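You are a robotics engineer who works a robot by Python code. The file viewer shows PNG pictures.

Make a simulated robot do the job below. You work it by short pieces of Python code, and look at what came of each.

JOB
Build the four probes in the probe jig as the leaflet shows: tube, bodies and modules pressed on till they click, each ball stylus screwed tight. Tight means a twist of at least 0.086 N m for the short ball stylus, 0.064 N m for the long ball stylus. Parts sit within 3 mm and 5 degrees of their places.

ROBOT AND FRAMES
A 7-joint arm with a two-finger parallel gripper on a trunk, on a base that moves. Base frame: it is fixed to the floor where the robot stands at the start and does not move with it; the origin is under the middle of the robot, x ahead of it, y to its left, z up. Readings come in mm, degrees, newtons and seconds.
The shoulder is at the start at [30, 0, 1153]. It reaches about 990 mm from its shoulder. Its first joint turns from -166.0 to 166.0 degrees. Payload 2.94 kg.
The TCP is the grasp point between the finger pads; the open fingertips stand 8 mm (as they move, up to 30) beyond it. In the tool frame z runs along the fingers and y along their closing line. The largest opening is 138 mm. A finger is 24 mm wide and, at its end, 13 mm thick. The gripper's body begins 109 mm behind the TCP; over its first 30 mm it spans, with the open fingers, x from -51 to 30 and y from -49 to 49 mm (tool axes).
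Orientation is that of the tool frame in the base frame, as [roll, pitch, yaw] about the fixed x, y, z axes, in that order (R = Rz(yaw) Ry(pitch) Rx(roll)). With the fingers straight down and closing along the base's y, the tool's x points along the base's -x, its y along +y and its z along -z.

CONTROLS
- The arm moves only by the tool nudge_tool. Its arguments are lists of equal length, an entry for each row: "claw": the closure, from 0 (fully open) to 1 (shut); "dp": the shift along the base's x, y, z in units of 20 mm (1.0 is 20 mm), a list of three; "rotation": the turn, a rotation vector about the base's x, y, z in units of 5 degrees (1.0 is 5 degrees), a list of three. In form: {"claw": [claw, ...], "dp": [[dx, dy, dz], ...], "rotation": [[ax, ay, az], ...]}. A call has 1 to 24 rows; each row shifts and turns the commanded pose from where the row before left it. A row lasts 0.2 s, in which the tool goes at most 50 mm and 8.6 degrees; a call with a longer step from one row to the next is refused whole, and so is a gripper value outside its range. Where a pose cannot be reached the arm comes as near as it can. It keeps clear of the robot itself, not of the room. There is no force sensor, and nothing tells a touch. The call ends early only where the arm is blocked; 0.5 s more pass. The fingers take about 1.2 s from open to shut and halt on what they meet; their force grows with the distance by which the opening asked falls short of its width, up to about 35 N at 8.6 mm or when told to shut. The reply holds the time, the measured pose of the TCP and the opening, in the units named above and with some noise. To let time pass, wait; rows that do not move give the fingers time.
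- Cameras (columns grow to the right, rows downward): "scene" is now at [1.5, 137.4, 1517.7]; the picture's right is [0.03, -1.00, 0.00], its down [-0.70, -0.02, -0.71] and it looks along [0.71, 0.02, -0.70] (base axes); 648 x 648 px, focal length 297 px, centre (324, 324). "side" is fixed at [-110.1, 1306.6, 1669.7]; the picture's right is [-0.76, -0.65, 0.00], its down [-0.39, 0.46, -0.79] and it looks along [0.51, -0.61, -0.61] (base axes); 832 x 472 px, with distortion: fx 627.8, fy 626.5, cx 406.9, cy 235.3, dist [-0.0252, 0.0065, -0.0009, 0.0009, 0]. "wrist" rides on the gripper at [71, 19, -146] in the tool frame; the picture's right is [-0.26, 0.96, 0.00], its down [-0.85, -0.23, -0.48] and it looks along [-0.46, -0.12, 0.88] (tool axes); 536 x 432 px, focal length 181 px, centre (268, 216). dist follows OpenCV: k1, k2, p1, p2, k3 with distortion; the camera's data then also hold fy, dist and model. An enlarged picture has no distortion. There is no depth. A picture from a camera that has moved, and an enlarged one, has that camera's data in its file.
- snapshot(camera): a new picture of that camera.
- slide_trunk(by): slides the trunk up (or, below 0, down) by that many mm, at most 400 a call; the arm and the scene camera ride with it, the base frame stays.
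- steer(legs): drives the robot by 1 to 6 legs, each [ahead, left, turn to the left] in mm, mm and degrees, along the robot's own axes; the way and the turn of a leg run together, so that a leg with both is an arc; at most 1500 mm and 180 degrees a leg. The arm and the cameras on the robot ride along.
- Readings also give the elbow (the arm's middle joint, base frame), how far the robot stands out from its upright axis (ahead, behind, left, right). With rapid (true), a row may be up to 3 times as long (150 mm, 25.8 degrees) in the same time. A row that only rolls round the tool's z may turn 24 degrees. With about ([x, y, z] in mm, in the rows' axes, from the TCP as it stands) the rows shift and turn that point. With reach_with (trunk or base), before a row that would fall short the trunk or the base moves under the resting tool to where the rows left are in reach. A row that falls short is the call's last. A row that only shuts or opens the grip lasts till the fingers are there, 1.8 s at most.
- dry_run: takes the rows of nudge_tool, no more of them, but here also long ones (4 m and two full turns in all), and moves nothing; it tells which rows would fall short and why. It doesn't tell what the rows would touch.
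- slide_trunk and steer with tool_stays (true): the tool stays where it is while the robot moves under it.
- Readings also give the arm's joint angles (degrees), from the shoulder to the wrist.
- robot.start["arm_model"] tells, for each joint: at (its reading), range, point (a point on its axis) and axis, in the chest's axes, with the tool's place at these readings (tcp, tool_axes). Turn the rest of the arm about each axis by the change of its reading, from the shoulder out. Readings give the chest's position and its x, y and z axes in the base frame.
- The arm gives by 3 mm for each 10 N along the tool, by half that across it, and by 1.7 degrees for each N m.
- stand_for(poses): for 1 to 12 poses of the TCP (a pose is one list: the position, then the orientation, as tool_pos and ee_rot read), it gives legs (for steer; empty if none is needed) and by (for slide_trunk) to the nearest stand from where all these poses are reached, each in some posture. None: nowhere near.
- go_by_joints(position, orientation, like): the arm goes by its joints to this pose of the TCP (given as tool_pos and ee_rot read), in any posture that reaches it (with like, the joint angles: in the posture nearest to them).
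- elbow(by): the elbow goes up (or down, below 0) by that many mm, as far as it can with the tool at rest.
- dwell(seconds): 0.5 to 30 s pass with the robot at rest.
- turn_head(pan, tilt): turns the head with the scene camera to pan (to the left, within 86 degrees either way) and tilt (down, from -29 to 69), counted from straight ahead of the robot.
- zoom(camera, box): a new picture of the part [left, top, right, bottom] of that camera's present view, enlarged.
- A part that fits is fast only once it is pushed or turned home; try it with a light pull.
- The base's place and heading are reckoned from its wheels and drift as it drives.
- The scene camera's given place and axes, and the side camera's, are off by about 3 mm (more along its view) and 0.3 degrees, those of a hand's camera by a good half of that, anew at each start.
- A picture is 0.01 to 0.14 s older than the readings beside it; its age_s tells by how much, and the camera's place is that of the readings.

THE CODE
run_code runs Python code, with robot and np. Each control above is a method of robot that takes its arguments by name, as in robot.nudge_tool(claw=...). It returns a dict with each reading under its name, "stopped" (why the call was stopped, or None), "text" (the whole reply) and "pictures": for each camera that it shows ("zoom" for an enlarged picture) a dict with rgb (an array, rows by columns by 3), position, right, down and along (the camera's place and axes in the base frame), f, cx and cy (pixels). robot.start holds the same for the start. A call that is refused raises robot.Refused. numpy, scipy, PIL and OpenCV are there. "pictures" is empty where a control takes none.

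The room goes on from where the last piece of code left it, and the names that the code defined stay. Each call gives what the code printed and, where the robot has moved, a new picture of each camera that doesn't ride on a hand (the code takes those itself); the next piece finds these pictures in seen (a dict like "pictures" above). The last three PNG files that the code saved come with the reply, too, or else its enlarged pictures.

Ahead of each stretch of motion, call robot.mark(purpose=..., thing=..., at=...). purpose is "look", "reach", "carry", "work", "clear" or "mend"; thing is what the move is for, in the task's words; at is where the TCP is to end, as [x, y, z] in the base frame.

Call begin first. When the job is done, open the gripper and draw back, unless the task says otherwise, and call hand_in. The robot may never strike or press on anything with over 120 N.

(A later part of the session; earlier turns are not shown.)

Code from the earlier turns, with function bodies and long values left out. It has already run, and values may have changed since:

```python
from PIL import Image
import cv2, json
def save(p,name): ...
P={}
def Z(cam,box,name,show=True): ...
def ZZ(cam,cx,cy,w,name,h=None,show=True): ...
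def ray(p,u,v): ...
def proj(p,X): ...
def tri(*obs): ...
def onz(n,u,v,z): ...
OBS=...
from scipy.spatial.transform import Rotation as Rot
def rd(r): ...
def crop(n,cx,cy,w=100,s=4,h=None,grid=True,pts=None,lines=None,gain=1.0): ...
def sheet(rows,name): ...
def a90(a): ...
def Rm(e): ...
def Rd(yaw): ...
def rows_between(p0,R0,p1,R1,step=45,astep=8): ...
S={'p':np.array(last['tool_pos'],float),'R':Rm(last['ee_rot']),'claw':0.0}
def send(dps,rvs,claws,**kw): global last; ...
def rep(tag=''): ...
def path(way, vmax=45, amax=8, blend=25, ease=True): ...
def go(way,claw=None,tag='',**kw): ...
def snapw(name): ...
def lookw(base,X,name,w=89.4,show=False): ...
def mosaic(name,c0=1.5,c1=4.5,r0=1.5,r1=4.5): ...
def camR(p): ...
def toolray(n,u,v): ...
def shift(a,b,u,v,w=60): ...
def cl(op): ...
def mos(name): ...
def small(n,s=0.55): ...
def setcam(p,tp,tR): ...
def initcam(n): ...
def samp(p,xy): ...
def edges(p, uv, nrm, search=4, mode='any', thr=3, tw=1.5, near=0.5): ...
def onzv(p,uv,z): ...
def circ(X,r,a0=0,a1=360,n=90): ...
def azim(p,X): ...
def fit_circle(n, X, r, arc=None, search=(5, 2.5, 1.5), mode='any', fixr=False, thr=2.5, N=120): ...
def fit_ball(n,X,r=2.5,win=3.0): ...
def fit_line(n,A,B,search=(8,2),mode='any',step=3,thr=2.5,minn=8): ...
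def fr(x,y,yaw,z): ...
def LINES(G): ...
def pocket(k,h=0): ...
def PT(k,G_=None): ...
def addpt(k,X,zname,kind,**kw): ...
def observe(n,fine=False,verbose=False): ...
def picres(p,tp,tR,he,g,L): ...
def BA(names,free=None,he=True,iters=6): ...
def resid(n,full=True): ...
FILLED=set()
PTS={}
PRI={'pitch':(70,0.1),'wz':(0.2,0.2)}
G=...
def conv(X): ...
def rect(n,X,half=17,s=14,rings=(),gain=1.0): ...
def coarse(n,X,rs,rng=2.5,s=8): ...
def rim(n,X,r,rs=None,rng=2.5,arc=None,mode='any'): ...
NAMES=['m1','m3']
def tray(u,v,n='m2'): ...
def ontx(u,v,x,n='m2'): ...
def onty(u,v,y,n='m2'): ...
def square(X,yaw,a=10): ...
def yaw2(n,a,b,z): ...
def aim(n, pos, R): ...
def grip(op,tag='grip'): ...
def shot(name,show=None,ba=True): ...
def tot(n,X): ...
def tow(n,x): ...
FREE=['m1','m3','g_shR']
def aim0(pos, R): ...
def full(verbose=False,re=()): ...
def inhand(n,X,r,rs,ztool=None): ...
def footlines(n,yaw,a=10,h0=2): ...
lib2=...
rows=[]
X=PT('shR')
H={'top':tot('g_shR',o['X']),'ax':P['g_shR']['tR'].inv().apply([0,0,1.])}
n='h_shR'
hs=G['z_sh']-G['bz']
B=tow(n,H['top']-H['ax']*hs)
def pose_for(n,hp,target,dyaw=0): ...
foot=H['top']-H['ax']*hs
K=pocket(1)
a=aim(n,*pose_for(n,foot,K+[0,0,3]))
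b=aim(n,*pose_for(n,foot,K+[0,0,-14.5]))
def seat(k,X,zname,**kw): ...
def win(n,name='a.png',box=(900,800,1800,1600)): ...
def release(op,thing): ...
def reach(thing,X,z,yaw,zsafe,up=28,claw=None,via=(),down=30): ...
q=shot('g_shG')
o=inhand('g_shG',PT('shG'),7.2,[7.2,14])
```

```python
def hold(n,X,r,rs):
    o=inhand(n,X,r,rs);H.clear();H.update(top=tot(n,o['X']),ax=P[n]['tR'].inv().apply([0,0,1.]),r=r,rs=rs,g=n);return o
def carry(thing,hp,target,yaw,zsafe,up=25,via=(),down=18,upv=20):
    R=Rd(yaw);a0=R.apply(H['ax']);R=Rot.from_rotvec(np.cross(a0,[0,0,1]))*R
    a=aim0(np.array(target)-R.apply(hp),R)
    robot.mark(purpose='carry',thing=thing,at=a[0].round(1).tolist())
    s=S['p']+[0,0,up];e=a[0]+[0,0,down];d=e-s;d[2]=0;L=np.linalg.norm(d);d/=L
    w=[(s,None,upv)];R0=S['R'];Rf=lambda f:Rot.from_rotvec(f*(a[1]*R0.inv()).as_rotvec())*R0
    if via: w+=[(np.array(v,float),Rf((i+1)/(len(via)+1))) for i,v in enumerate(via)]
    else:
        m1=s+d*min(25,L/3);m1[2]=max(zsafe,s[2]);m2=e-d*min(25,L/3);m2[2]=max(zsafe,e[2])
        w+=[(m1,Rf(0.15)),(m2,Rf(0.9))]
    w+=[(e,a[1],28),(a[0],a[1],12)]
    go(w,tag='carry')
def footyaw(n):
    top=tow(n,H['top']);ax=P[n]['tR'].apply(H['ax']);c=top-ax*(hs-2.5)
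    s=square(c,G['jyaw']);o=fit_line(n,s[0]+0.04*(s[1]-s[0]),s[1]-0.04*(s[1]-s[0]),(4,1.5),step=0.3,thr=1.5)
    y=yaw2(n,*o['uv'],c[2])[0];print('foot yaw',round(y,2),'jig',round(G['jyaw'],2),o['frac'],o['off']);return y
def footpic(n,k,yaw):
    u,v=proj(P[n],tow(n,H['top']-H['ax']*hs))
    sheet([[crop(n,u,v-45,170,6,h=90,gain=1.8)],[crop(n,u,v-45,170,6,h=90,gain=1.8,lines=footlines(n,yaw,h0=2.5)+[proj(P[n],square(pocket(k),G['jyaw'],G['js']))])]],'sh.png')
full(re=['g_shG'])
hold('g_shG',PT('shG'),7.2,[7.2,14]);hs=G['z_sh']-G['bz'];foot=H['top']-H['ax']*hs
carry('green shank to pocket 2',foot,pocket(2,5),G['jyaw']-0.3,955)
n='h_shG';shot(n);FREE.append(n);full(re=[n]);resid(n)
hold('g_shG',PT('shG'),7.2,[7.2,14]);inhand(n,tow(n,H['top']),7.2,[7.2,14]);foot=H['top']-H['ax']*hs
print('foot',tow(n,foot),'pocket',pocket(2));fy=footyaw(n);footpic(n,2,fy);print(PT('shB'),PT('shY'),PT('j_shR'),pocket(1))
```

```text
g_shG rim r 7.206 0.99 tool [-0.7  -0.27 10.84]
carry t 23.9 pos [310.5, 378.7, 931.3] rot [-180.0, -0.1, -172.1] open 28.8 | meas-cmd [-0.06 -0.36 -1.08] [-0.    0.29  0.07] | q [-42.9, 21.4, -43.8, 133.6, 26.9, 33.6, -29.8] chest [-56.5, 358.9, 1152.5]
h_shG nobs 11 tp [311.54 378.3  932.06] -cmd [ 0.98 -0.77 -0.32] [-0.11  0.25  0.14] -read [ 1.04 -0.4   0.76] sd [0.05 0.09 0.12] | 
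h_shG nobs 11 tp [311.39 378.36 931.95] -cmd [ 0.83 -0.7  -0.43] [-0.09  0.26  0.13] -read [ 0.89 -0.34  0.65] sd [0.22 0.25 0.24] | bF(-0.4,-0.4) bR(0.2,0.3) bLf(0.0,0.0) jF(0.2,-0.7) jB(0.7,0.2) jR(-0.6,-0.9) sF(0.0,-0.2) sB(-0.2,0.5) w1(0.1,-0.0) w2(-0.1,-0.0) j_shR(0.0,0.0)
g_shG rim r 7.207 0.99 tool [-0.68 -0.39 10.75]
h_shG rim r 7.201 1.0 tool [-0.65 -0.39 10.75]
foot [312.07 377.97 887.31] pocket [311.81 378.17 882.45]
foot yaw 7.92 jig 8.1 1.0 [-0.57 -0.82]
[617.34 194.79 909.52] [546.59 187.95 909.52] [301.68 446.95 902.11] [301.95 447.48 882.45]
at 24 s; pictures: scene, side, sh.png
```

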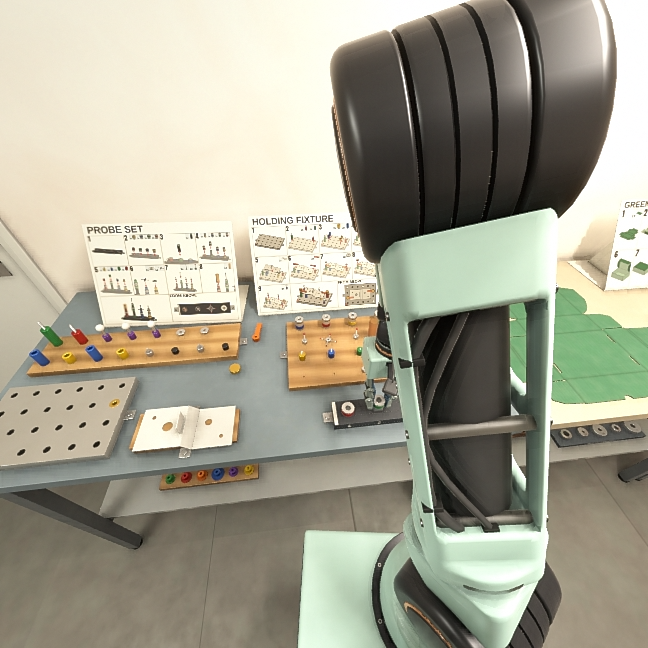

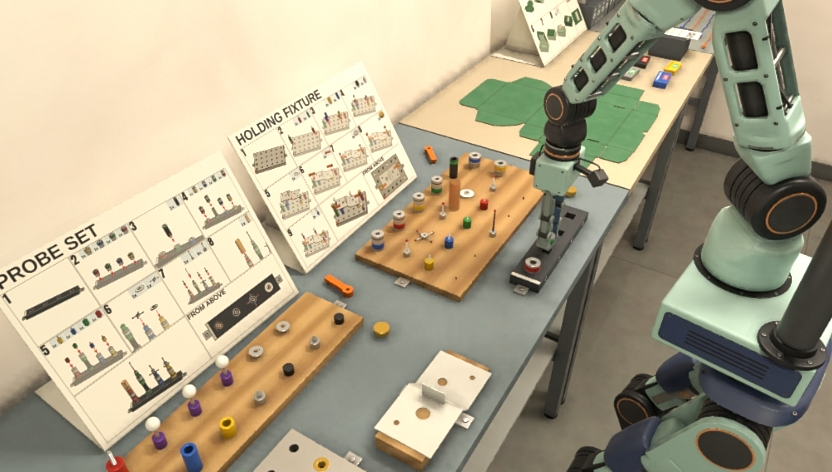

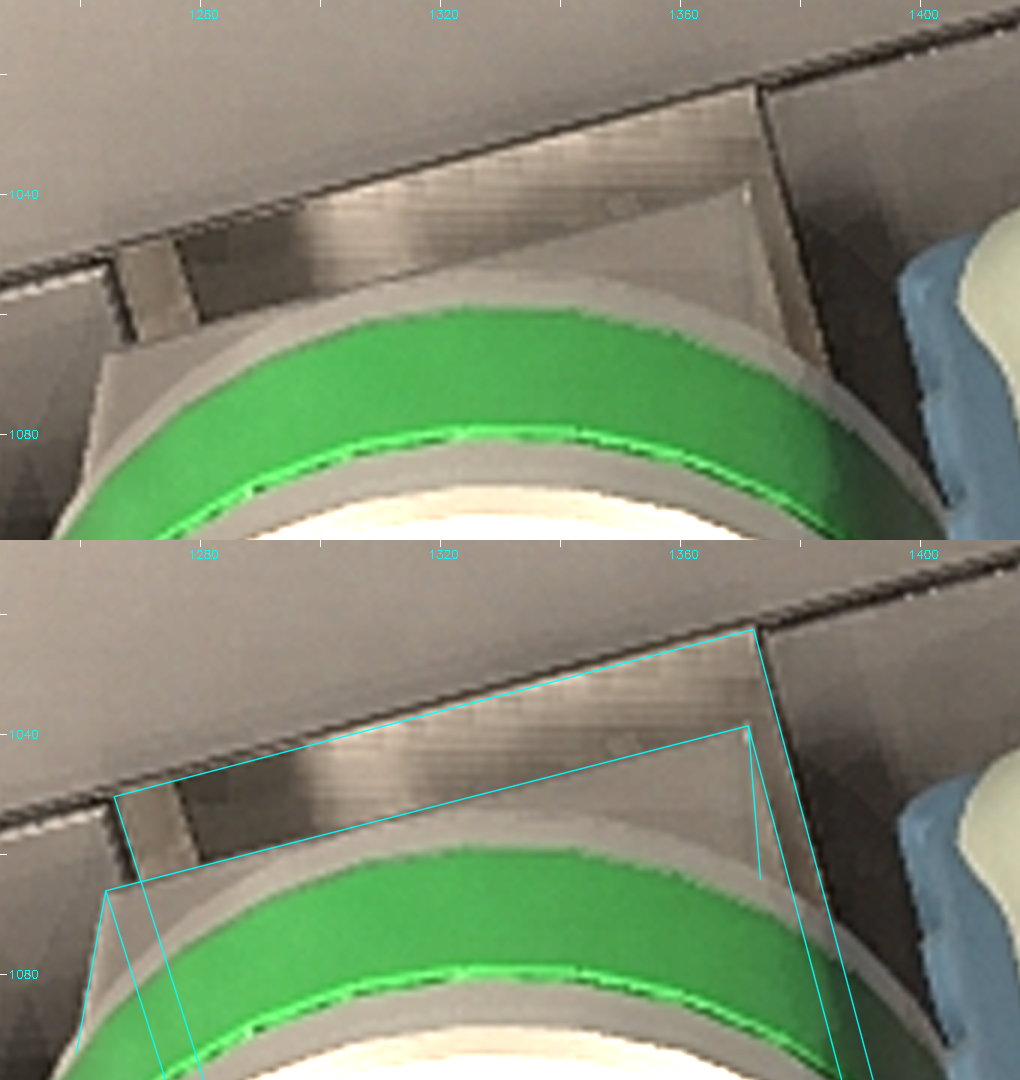

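```python
def seat_shank(c,k,n,fy,name):
    K=pocket(k);dy=G['jyaw']-fy
    a=aim(n,*pose_for(n,foot,K+[0,0,2.5],dy));b=aim(n,*pose_for(n,foot,K+[0,0,-14.7],dy))
    robot.mark(purpose='carry',thing=name+' into pocket %d'%k,at=b[0].round(1).tolist())
    go([(*a,4),(*b,7)],tag='seat');FILLED.add(k)
    m='s_sh'+c;shot(m);o=inhand(m,tow(m,H['top']),7.2,[7.2,14]);print('top',o['X'],'pocket',K)
    assert abs(o['X'][2]-902.2)<0.8 and np.linalg.norm(tot(m,o['X'])-H['top'])<0.4
    seat('j_sh'+c,o['X'],'z_jsh',r=7.2,rs=[7.2,14])
RAW={k:tri(*o)[0] for k,o in OBS.items()}
def refit_conv():
    ks=[k for k in PTS if PTS[k].get('seen') and k in RAW]
    A=np.array([np.r_[RAW[k][:2],RAW[k][2]-900,1] for k in ks]);Y=np.array([PT(k)-RAW[k] for k in ks])
    M=np.linalg.lstsq(A,Y,rcond=None)[0];print(ks,np.abs(A@M-Y).max(0))
    return lambda X:X+np.r_[X[:2],X[2]-900,1]@M
conv=refit_conv()
for k in PTS:
    if not PTS[k].get('seen') and k in RAW: G[k+'.x'],G[k+'.y']=conv(RAW[k])[:2];print(k,PT(k))
seat_shank('G',2,'h_shG',fy,'green shank')
release(44,'green shank')
reach('blue shank',PT('shB'),920.7,-17.5,965,via=[[350,335,962],[560,200,965]])
grip(20)
PTS['shB']['on']=False
n='g_shB';shot(n);win(n);FREE.append(n)
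o=inhand(n,PT('shB'),7.2,[7.2,14]);print(o['X'],PT('shB'))
```

```text
['shR', 'shG', 'shY', 'boR', 'boG', 'stA', 'stB', 'stL', 'sb3', 'sb4', 'disc', 'tube'] [0.36 0.28 0.5 ]
shB [614.52 196.19 909.52]
boB [581.29 582.17 914.16]
stC [520.77 563.6  914.39]
sb1 [552.36 490.56 880.59]
sb2 [524.56 473.32 880.59]
seat t 25.2 pos [310.5, 379.4, 912.9] rot [-180.0, -0.1, -172.1] open 28.8 | meas-cmd [0.25 0.24 0.08] [-0.14  0.35 -0.11] | q [-39.6, 24.1, -40.1, 134.2, 30.8, 30.7, -33.3] chest [-56.5, 358.9, 1152.5]
s_shG nobs 10 tp [310.85 378.33 912.71] -cmd [ 0.6  -0.83 -0.11] [-0.19  0.26 -0.05] -read [ 0.35 -1.07 -0.19] sd [0.05 0.07 0.1 ] | 
s_shG rim r 7.203 1.0 tool [-0.65 -0.39 10.75]
top [311.55 378.02 901.96] pocket [311.81 378.17 882.45]
release t 25.8 pos [310.4, 379.5, 913.0] rot [179.5, 0.0, -172.1] open 43.9 | meas-cmd [0.15 0.34 0.18] [ 0.37  0.32 -0.11] | q [-38.8, 23.9, -39.7, 134.2, 31.4, 30.8, -34.1] chest [-56.7, 358.9, 1152.5]
reach t 29.1 pos [611.4, 194.8, 920.2] rot [179.8, 0.0, 162.6] open 43.9 | meas-cmd [-2.04 -1.67 -1.02] [0.37 0.07 0.2 ] | q [-2.6, 64.8, -39.5, 55.2, 37.8, 70.7, -13.8] chest [-56.7, 358.8, 1152.7]
grip t 29.8 pos [611.3, 195.0, 920.0] rot [179.8, 0.0, 162.6] open 29.0 | meas-cmd [-2.14 -1.47 -1.22] [0.37 0.07 0.2 ] | q [-2.7, 64.8, -39.5, 55.2, 37.8, 70.6, -13.8] chest [-56.7, 358.9, 1152.7]
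g_shB nobs 8 tp [612.98 195.38 920.16] -cmd [-0.46 -1.1  -1.06] [ 0.3  -0.01  0.15] -read [1.68 0.38 0.16] sd [0.04 0.04 0.08] | 
g_shB rim r 7.2 1.0 tool [-1.07 -0.36 10.64]
[613.92 194.73 909.52] [614.52 196.19 909.52]
at 30 s; pictures: scene, side, a.png
```

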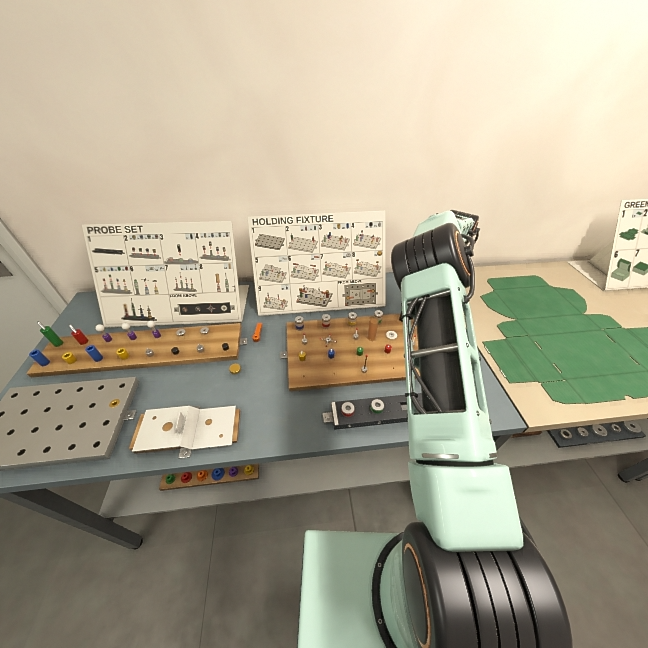

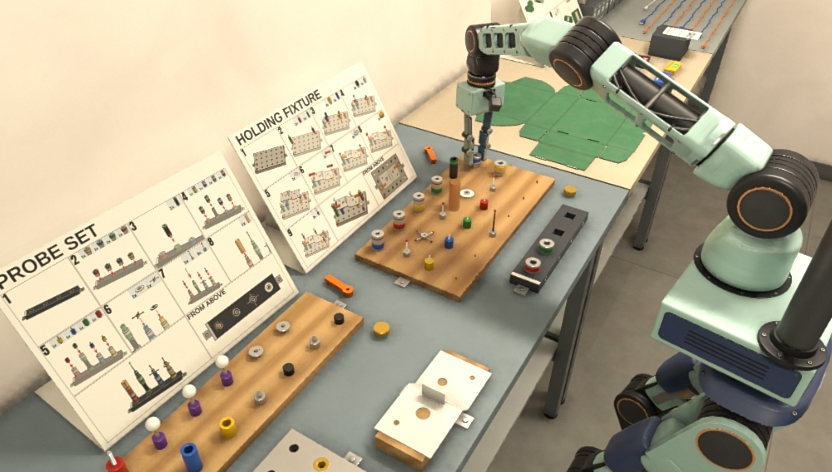

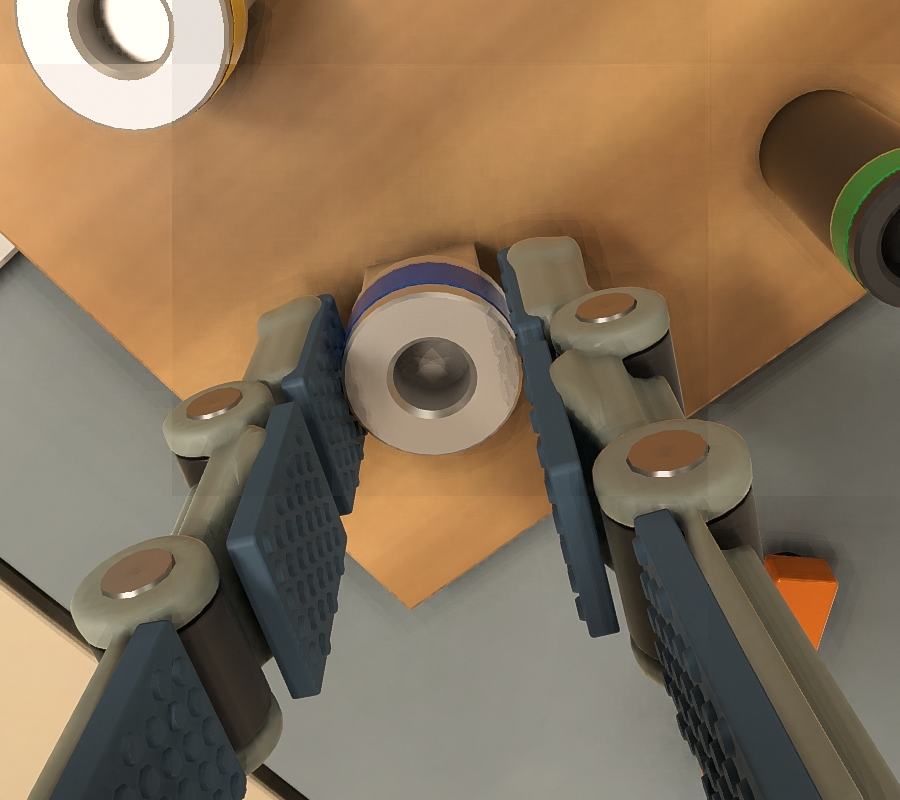

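```python
def tyaw(n): return a90(P[n]['tR'].as_euler('xyz',degrees=True)[2])
def shank_to_hover(c,k,name,corners,via=()):
    global foot,hs,fy
    g='g_sh'+c;full(re=[g]);hold(g,PT('sh'+c),7.2,[7.2,14]);hs=G['z_sh']-G['bz'];foot=H['top']-H['ax']*hs
    d=yaw2(g,*[(u+900,v+800) for u,v in corners],G['bz']+2.5)[0]-tyaw(g);print('foot turned in hand by',d)
    carry(name+' to pocket %d'%k,foot,pocket(k,5),G['jyaw']-d,962,via=via)
    n='h_sh'+c;shot(n);FREE.append(n);full(re=[n]);resid(n)
    hold(g,PT('sh'+c),7.2,[7.2,14]);inhand(n,tow(n,H['top']),7.2,[7.2,14]);foot=H['top']-H['ax']*hs
    print('foot',tow(n,foot),'pocket',pocket(k));fy=footyaw(n);footpic(n,k,fy)
shank_to_hover('B',3,'blue shank',[(365,269),(474,243)],via=[[598,202,968],[350,295,958]])
```

```text
g_shB rim r 7.201 1.0 tool [-1.09 -0.52 10.7 ]
foot turned in hand by -1.1920261222775537
carry t 32.6 pos [320.9, 309.4, 931.1] rot [179.7, -0.1, -170.7] open 29.0 | meas-cmd [ 1.2  -0.29 -1.38] [0.12 0.45 0.18] | q [-30.6, 23.3, -43.6, 131.5, 28.9, 34.8, -44.5] chest [-55.3, 359.8, 1152.3]
h_shB nobs 13 tp [320.18 308.74 931.16] -cmd [ 0.48 -0.95 -1.33] [0.02 0.31 0.23] -read [-0.72 -0.66  0.06] sd [0.05 0.11 0.08] | 
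h_shB nobs 13 tp [320.25 308.75 931.18] -cmd [ 0.55 -0.94 -1.3 ] [0.05 0.35 0.23] -read [-0.65 -0.65  0.08] sd [0.2  0.23 0.21] | bF(-0.2,-0.4) bR(-0.0,-0.1) bLf(-0.1,0.1) jF(0.4,-0.8) jB(0.4,0.1) jR(0.0,-0.2) sF(-0.1,-0.1) sB(-0.1,0.5) w1(0.1,-0.0) w2(-0.2,0.1) sb3(0.0,0.0) j_shR(-0.0,-0.1) j_shG(-0.0,-0.0)
g_shB rim r 7.201 1.0 tool [-1.02 -0.55 10.69]
h_shB rim r 7.195 1.0 tool [-1.   -0.55 10.69]
foot [321.27 308.42 886.58] pocket [321.43 308.93 882.42]
foot yaw 7.76 jig 7.99 1.0 [-0.72 -1.04]
at 33 s; pictures: scene, side, sh.png
```

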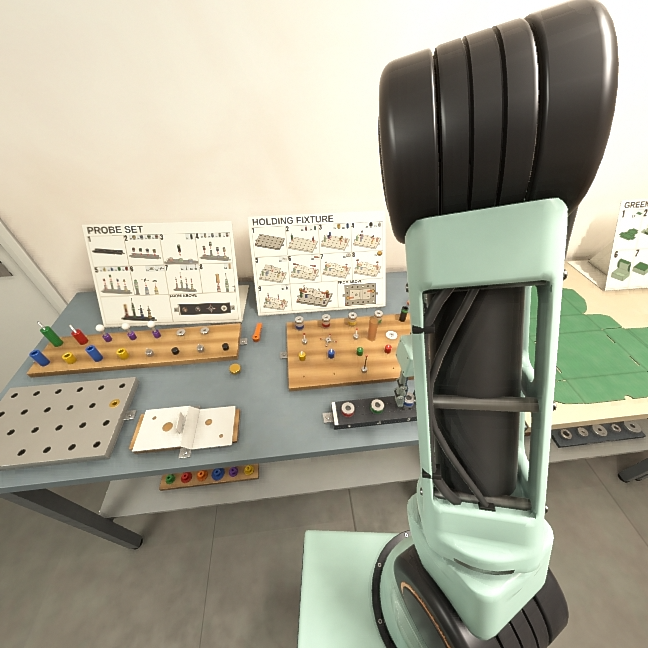

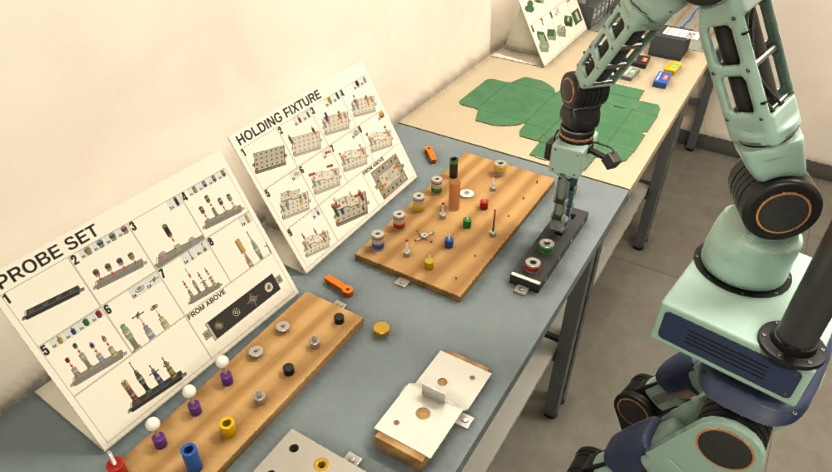

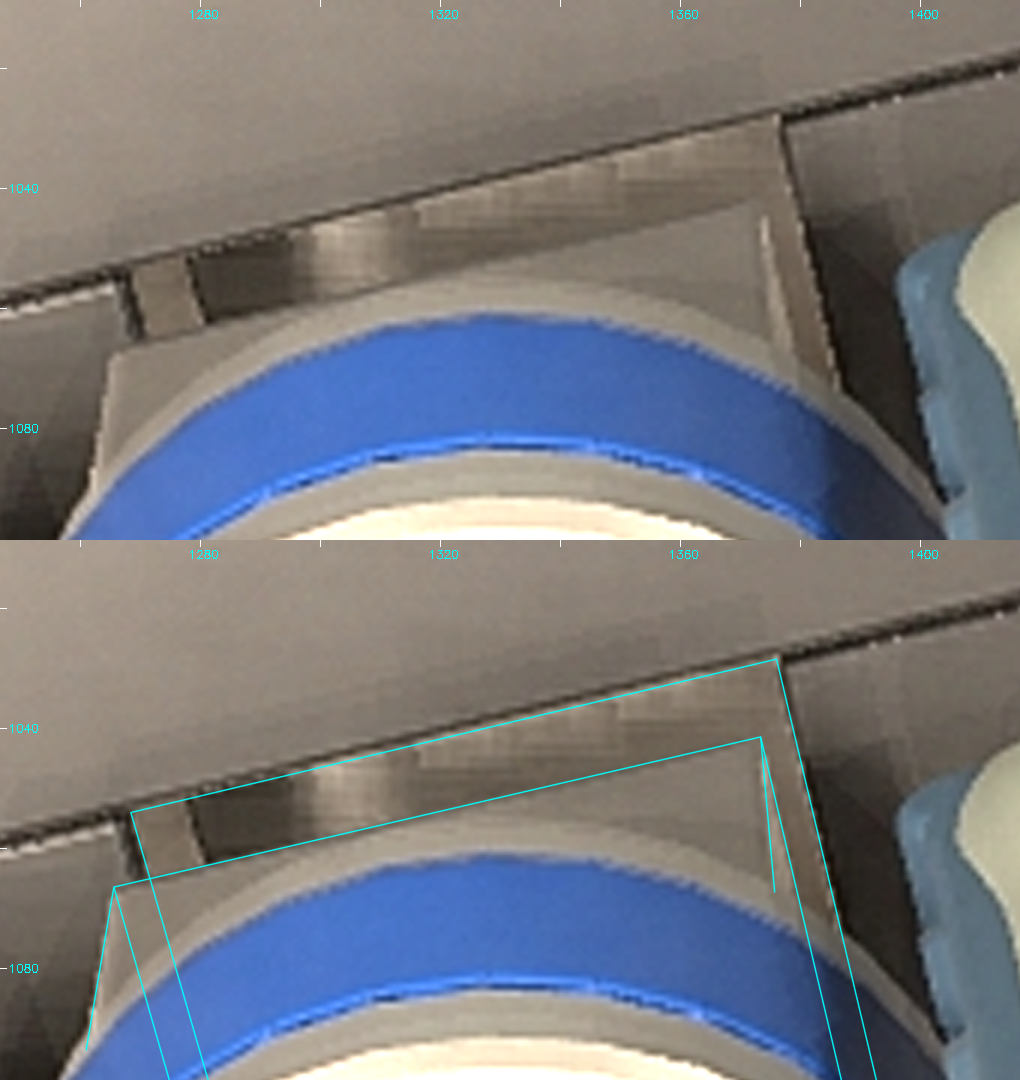

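```python
seat_shank('B',3,'h_shB',fy,'blue shank')
release(44,'blue shank')
reach('yellow shank',PT('shY'),920.7,12.5,960,via=[[350,288,955],[515,195,958]])
grip(20)
PTS['shY']['on']=False
n='g_shY';shot(n);win(n);FREE.append(n)
o=inhand(n,PT('shY'),7.2,[7.2,14]);print(o['X'],PT('shY'))
```

```text
seat t 33.7 pos [320.0, 309.6, 913.1] rot [179.7, 0.0, -170.6] open 29.0 | meas-cmd [ 0.22 -0.61 -0.53] [0.16 0.47 0.05] | q [-27.7, 25.7, -40.3, 131.8, 32.2, 32.1, -47.3] chest [-55.4, 359.8, 1152.3]
s_shB nobs 12 tp [320.57 309.27 913.01] -cmd [ 0.8  -0.94 -0.62] [0.05 0.42 0.04] -read [ 0.57 -0.33 -0.09] sd [0.04 0.07 0.06] | 
s_shB rim r 7.197 1.0 tool [-1.   -0.55 10.69]
top [321.65 308.93 902.31] pocket [321.43 308.93 882.42]
release t 34.5 pos [320.1, 309.6, 913.2] rot [179.7, 0.0, -170.6] open 44.1 | meas-cmd [ 0.32 -0.61 -0.43] [0.16 0.47 0.05] | q [-27.7, 25.7, -40.3, 131.8, 32.2, 32.1, -47.3] chest [-55.5, 359.8, 1152.3]
reach t 37.2 pos [545.5, 187.7, 921.0] rot [-179.8, 0.0, -167.7] open 44.1 | meas-cmd [-0.26 -0.41 -0.37] [ 0.04  0.06 -0.08] | q [-5.2, 54.2, -36.9, 76.7, 33.9, 60.0, -49.4] chest [-55.6, 359.8, 1152.1]
grip t 37.9 pos [545.4, 187.7, 921.0] rot [-179.9, 0.0, -167.7] open 28.8 | meas-cmd [-0.36 -0.41 -0.37] [ 0.14  0.08 -0.08] | q [-5.2, 54.1, -36.9, 76.8, 33.9, 60.0, -49.5] chest [-55.5, 359.8, 1152.1]
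g_shY nobs 6 tp [545.81 186.71 920.29] -cmd [ 0.05 -1.4  -1.08] [ 0.01  0.09 -0.13] -read [ 0.41 -0.99 -0.71] sd [0.05 0.05 0.08] | 
g_shY rim r 7.205 1.0 tool [-0.43 -0.64 10.85]
[546.38 186.13 909.44] [546.14 187.56 909.44]
at 38 s; pictures: scene, side, a.png
```

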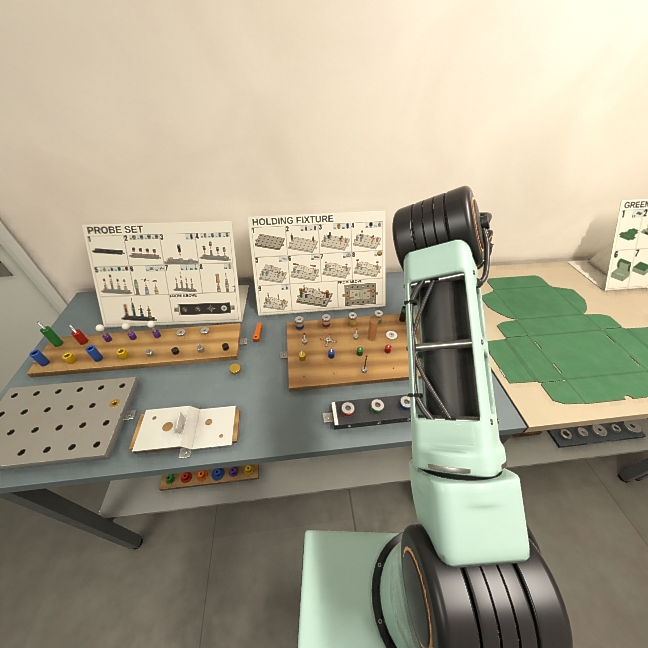

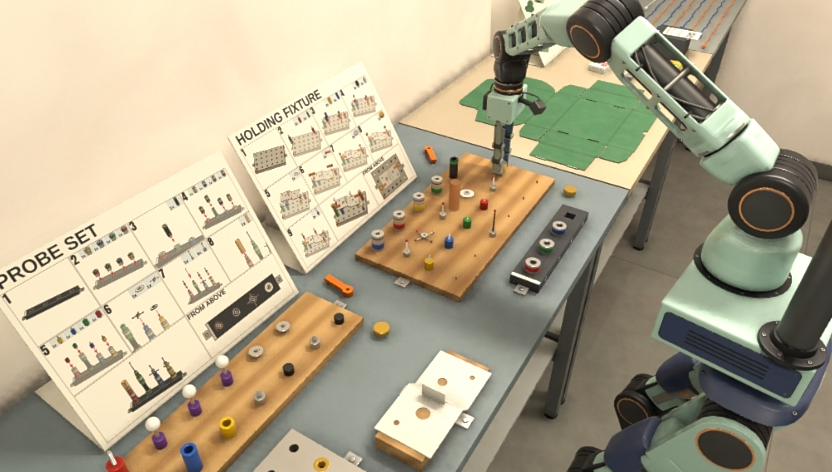

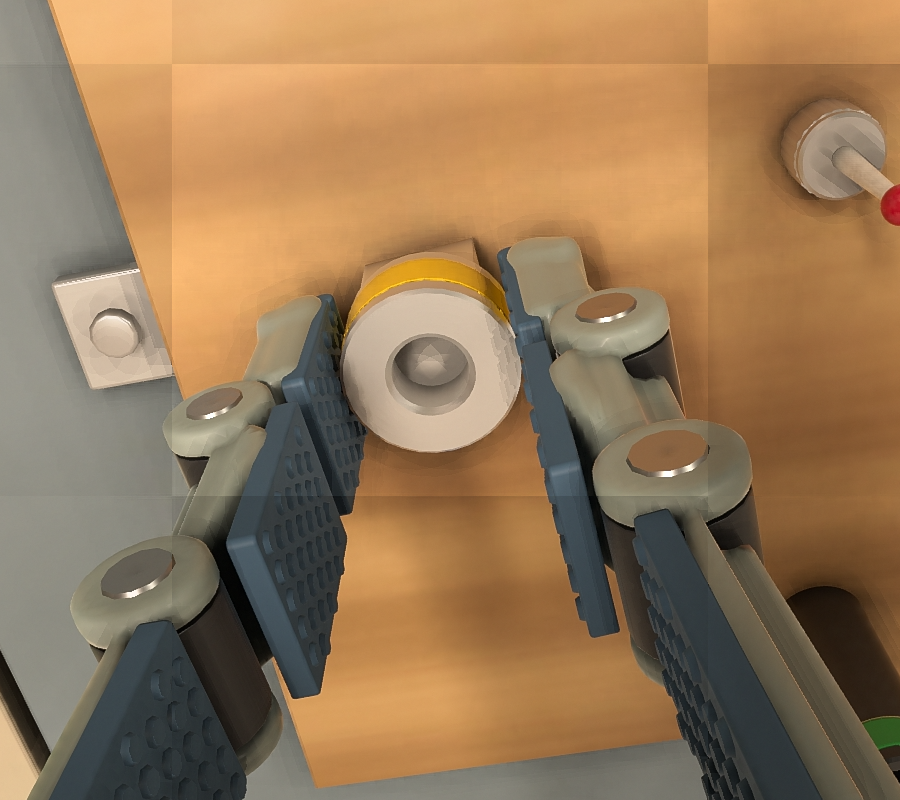

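```python
lib2=lib2.replace("(h['t'][1]-20.6)/0.25","(h['t'][1]-21.1)/0.05");exec(lib2)
shank_to_hover('Y',4,'yellow shank',[(364,266),(473,238)],via=[[525,192,955],[356,233,953]])
```

```text
g_shY rim r 7.206 1.0 tool [-0.38 -0.1  10.94]
foot turned in hand by -0.06389489709400209
carry t 40.2 pos [330.4, 240.9, 931.9] rot [-179.9, -0.2, -172.0] open 28.8 | meas-cmd [ 0.25 -0.02 -1.28] [0.18 0.45 0.09] | q [-19.8, 26.7, -43.7, 126.5, 30.2, 37.6, -53.7] chest [-55.4, 359.8, 1152.1]
h_shY nobs 13 tp [330.8  240.03 932.04] -cmd [ 0.65 -0.89 -1.14] [0.18 0.44 0.22] -read [ 0.4  -0.87  0.14] sd [0.06 0.11 0.11] | stL(-3.6,0.4)
h_shY nobs 13 tp [330.74 240.13 932.12] -cmd [ 0.59 -0.79 -1.06] [0.17 0.45 0.21] -read [ 0.34 -0.77  0.22] sd [0.19 0.2  0.21] | bF(-0.1,-0.2) bR(-0.4,0.3) jF(0.3,-0.6) jB(-0.0,0.4) jR(0.1,0.2) sF(-0.2,-0.0) sB(0.1,0.2) stL(-0.0,0.2) sb2(-0.0,-0.0) sb3(-0.1,-0.1) sb4(0.1,0.0) j_shG(-0.1,-0.0) j_shB(-0.0,0.0)
g_shY rim r 7.207 1.0 tool [-0.37 -0.12 10.99]
h_shY rim r 7.2 1.0 tool [-0.36 -0.12 10.99]
foot [330.97 240.07 887.21] pocket [331.   240.24 882.39]
foot yaw 7.99 jig 7.99 1.0 [-1.11 -1.13]
at 40 s; pictures: scene, side, sh.png
```

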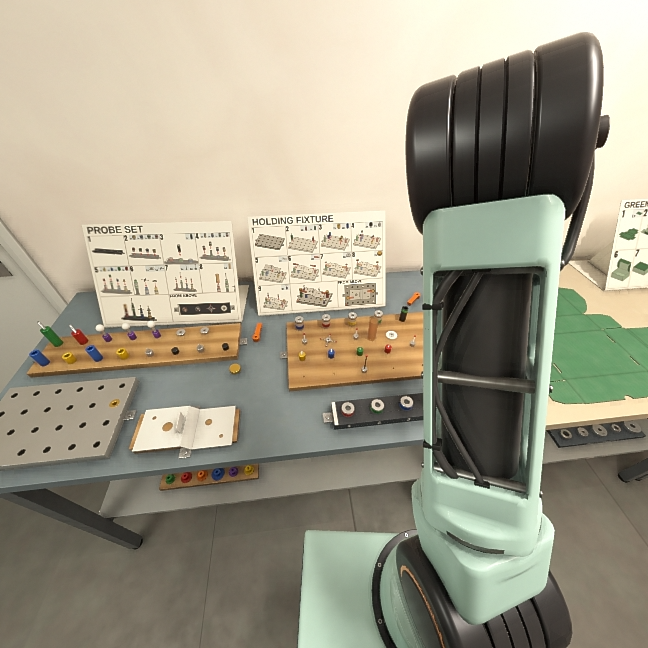

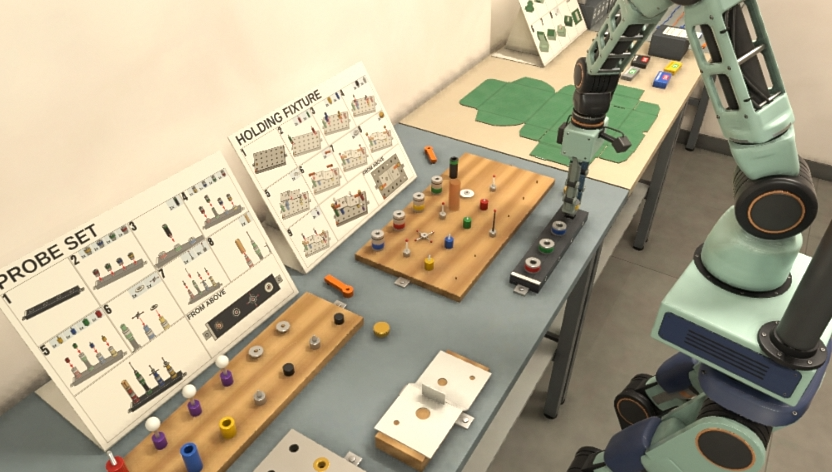

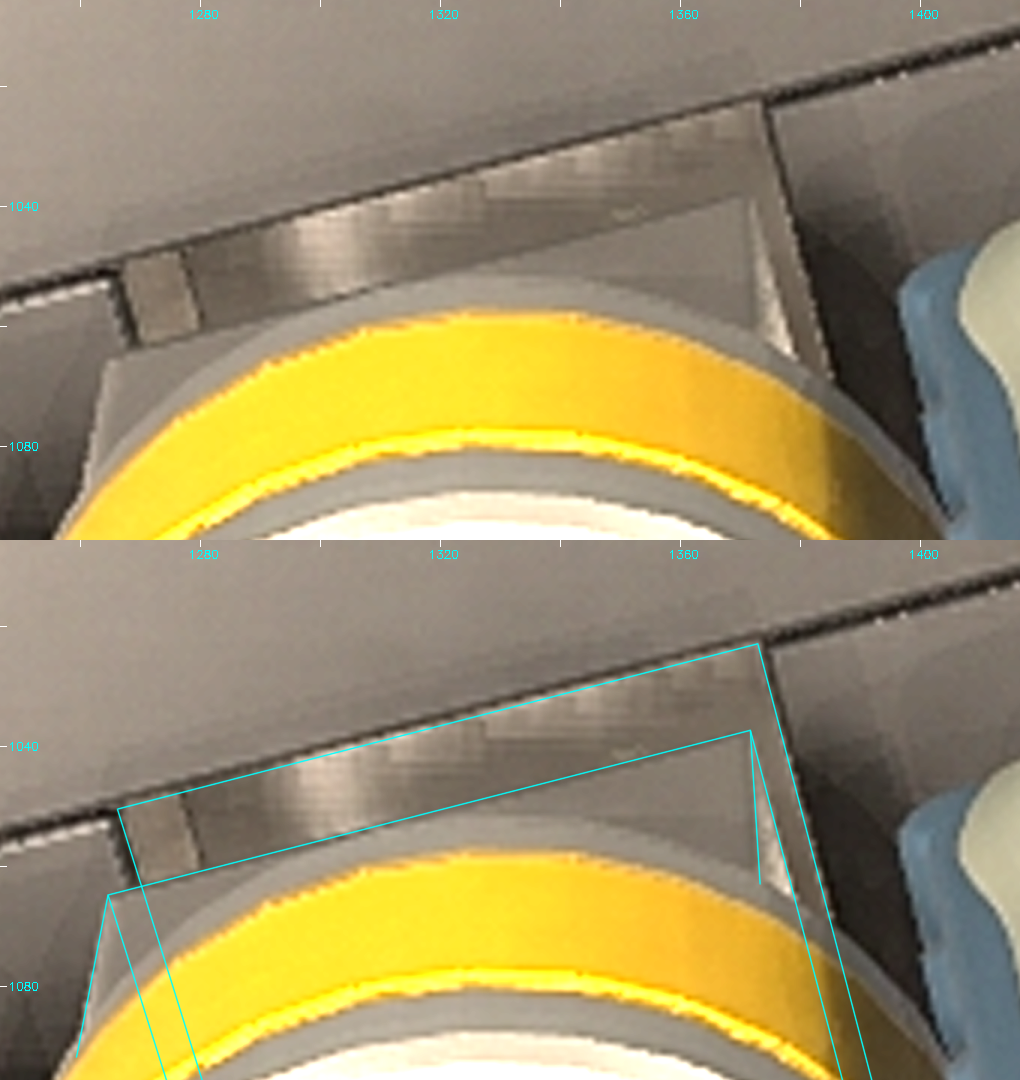

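```python
seat_shank('Y',4,'h_shY',fy,'yellow shank')
release(42,'yellow shank')
print(PT('tube'))
reach('tube',PT('tube'),928,8,975,via=[[362,243,960],[595,262,978]],claw=cl(36),down=36)
n='o_tube';shot(n);win(n);FREE.append(n);full(re=[n]);resid(n)
print(PT('tube'),tot(n,PT('tube')))
X=PT('tube');X[2]=G['bz']
o=fit_circle(n,X,10,arc=(-75,75),search=(5,2,1.3));print(o['X'],o['r'],o['frac'])
ZZ('side',455,165,139,'f1')
```

```text
seat t 41.5 pos [332.1, 241.6, 913.2] rot [-179.7, 0.4, -172.0] open 28.8 | meas-cmd [ 2.07  0.46 -0.46] [0.13 0.01 0.09] | q [-17.1, 28.6, -40.5, 127.4, 33.5, 34.3, -56.6] chest [-55.5, 359.9, 1152.1]
s_shY nobs 10 tp [330.58 240.68 912.85] -cmd [ 0.54 -0.46 -0.81] [0.2  0.05 0.23] -read [-1.52 -0.92 -0.35] sd [0.05 0.07 0.09] | 
s_shY rim r 7.217 1.0 tool [-0.36 -0.12 10.99]
top [331.03 240.58 901.86] pocket [331.   240.24 882.39]
release t 42.1 pos [332.1, 241.6, 913.2] rot [-179.8, 0.4, -172.0] open 42.1 | meas-cmd [ 2.07  0.46 -0.46] [0.23 0.02 0.09] | q [-17.0, 28.6, -40.5, 127.4, 33.5, 34.3, -56.6] chest [-55.5, 359.8, 1152.1]
[625.28 266.34 926.28]
reach t 45.1 pos [626.2, 266.5, 927.5] rot [-179.9, 0.0, -171.9] open 36.1 | meas-cmd [ 0.57 -0.79 -1.39] [0.15 0.05 0.2 ] | q [-7.8, 63.1, -35.8, 55.4, 33.6, 70.0, -31.3] chest [-55.5, 359.9, 1152.4]
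o_tube nobs 8 tp [625.99 266.49 927.28] -cmd [ 0.36 -0.79 -1.6 ] [ 0.11 -0.06  0.28] -read [-0.21 -0.01 -0.22] sd [0.03 0.04 0.07] | 
o_tube nobs 8 tp [626.08 266.64 927.31] -cmd [ 0.45 -0.65 -1.58] [ 0.09 -0.06  0.25] -read [-0.12  0.14 -0.19] sd [0.18 0.24 0.19] | bR(0.0,-0.3) bB(0.2,-0.1) boG(-0.0,0.1) boY(-0.1,-0.0) stA(0.0,0.1) stB(0.0,-0.1) disc(0.2,-0.1) tube(-0.1,-0.0)
[625.28 266.57 926.27] [0.8  0.05 1.04]
[625.84 266.49 875.46] 10.052761637105334 0.96
at 45 s; pictures: scene, side, a.png, f1.png
```

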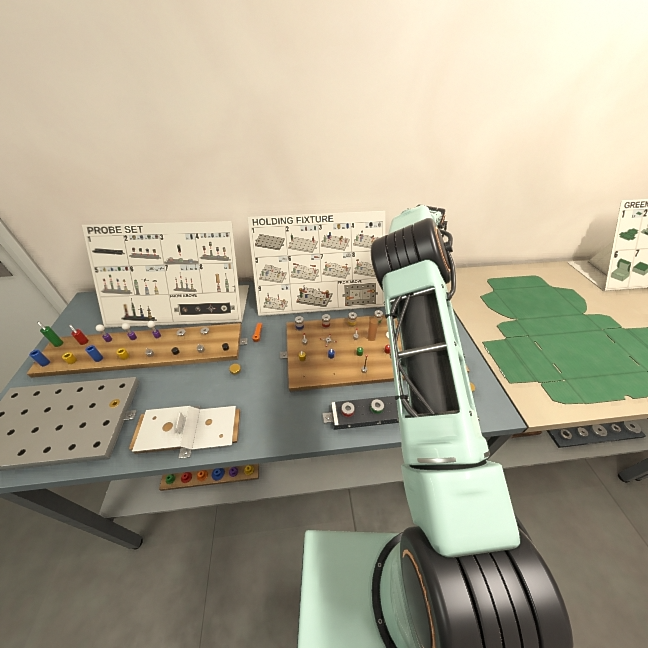

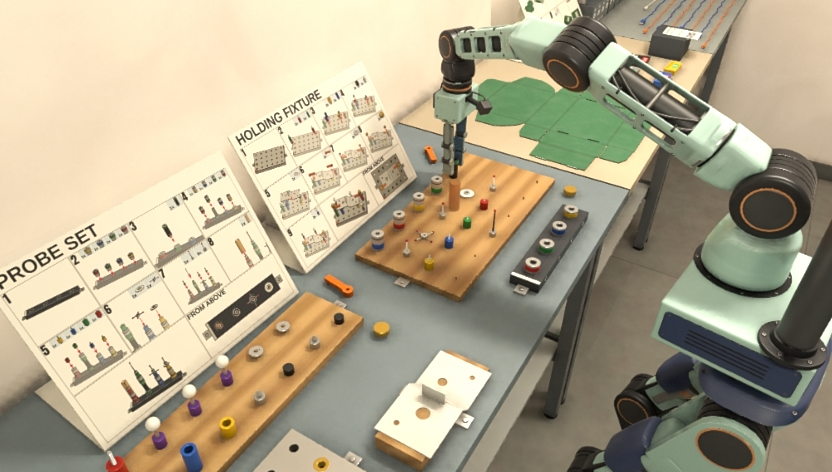

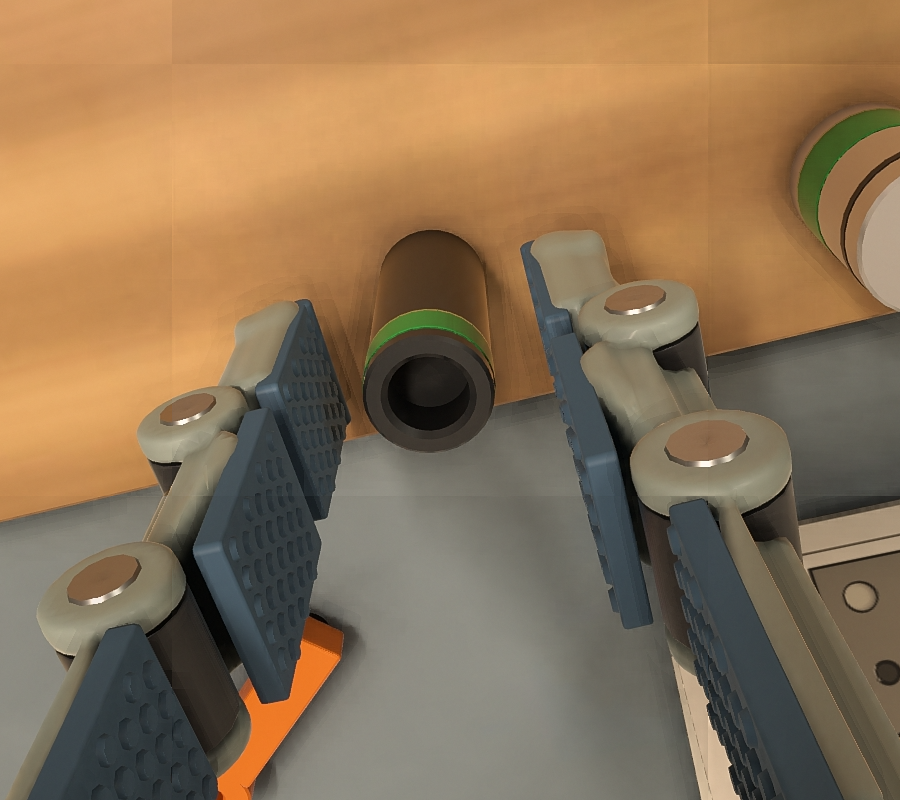

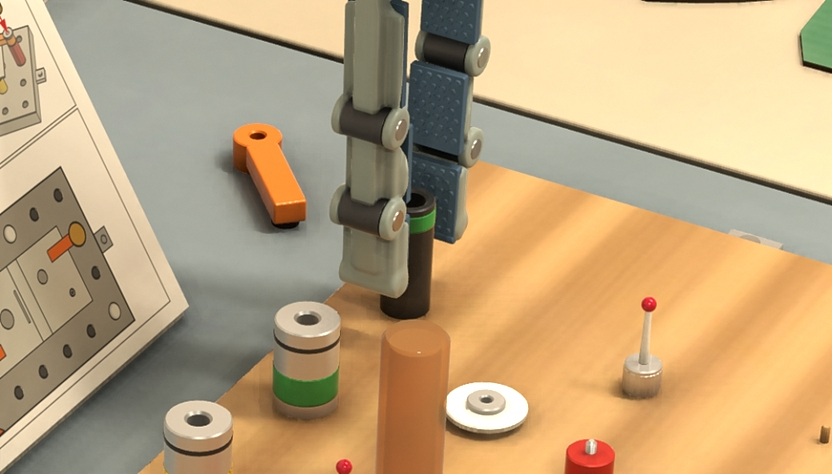

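```python
grip(None)
PTS['tube']['on']=False
g='g_tube';shot(g);full(re=[g])
o=hold(g,PT('tube'),7.2,[7.2,9.3]);print(o['X'],PT('tube'))
X=PT('tube');X[2]=G['bz']
o=fit_circle(g,X,10,arc=(-60,60),search=(5,2,1.3));print(o['X'],o['r'],o['frac'])
sho=H['top']-H['ax']*50
carry('tube to the green shank',sho,PT('j_shG')+[0,0,17],8,995,up=28,via=[[600,270,995],[345,360,992]])
n='h_tube';shot(n);FREE.append(n);full(re=[n]);resid(n);win(n)
hold(g,PT('tube'),7.2,[7.2,9.3]);inhand(n,tow(n,H['top']),7.2,[7.2,9.3]);sho=H['top']-H['ax']*50
print('shoulder',tow(n,sho),'target',PT('j_shG'),pocket(2))
ZZ('side',547,235,139,'f1');ZZ('scene',378,395,108,'f2')
```

```text
grip t 45.9 pos [626.3, 266.7, 927.6] rot [-179.9, 0.0, -171.8] open 19.9 | meas-cmd [ 0.67 -0.59 -1.29] [0.15 0.05 0.3 ] | q [-7.8, 63.1, -35.8, 55.5, 33.6, 70.0, -31.3] chest [-55.5, 359.8, 1152.4]
g_tube nobs 7 tp [626.14 266.79 927.44] -cmd [ 0.52 -0.5  -1.45] [ 0.1  -0.09  0.26] -read [-0.16  0.09 -0.16] sd [0.03 0.04 0.07] | 
g_tube rim r 7.207 0.97 tool [ 0.91 -0.05  1.19]
[625.26 266.65 926.25] [625.26 266.62 926.25]
[625.81 266.54 875.44] 10.041552587108045 0.975
carry t 49.0 pos [311.5, 380.3, 969.2] rot [-179.9, 0.0, -171.9] open 19.9 | meas-cmd [-0.09  0.73 -0.97] [0.07 0.39 0.17] | q [-49.1, 15.8, -49.7, 132.4, 19.2, 38.7, -22.9] chest [-55.5, 359.8, 1152.5]
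h_tube nobs 15 tp [311.38 379.51 969.54] -cmd [-0.21 -0.06 -0.63] [0.07 0.36 0.2 ] -read [-0.12 -0.79  0.34] sd [0.06 0.06 0.09] | 
h_tube nobs 15 tp [311.39 379.55 969.52] -cmd [-0.2  -0.02 -0.64] [0.08 0.37 0.2 ] -read [-0.11 -0.75  0.32] sd [0.16 0.18 0.18] | bF(-0.1,-0.0) bR(0.3,-0.1) bLf(0.1,0.2) jF(0.6,-0.3) jB(0.7,0.1) jR(-0.1,-0.3) sF(-0.2,0.0) sB(-0.0,0.0) w1(0.0,-0.0) w2(-0.1,0.0) stL(0.1,-0.1) sb4(-0.1,0.1) j_shR(-0.0,-0.0) j_shB(-0.1,-0.1) j_shY(-0.0,-0.0)
g_tube rim r 7.207 0.97 tool [ 0.91 -0.06  1.18]
h_tube rim r 7.202 0.93 tool [ 0.94 -0.04  1.18]
shoulder [310.41 379.41 918.35] target [311.3  379.12 901.43] [311.52 379.   882.37]
at 49 s; pictures: scene, side, a.png, f1.png, f2.png
```

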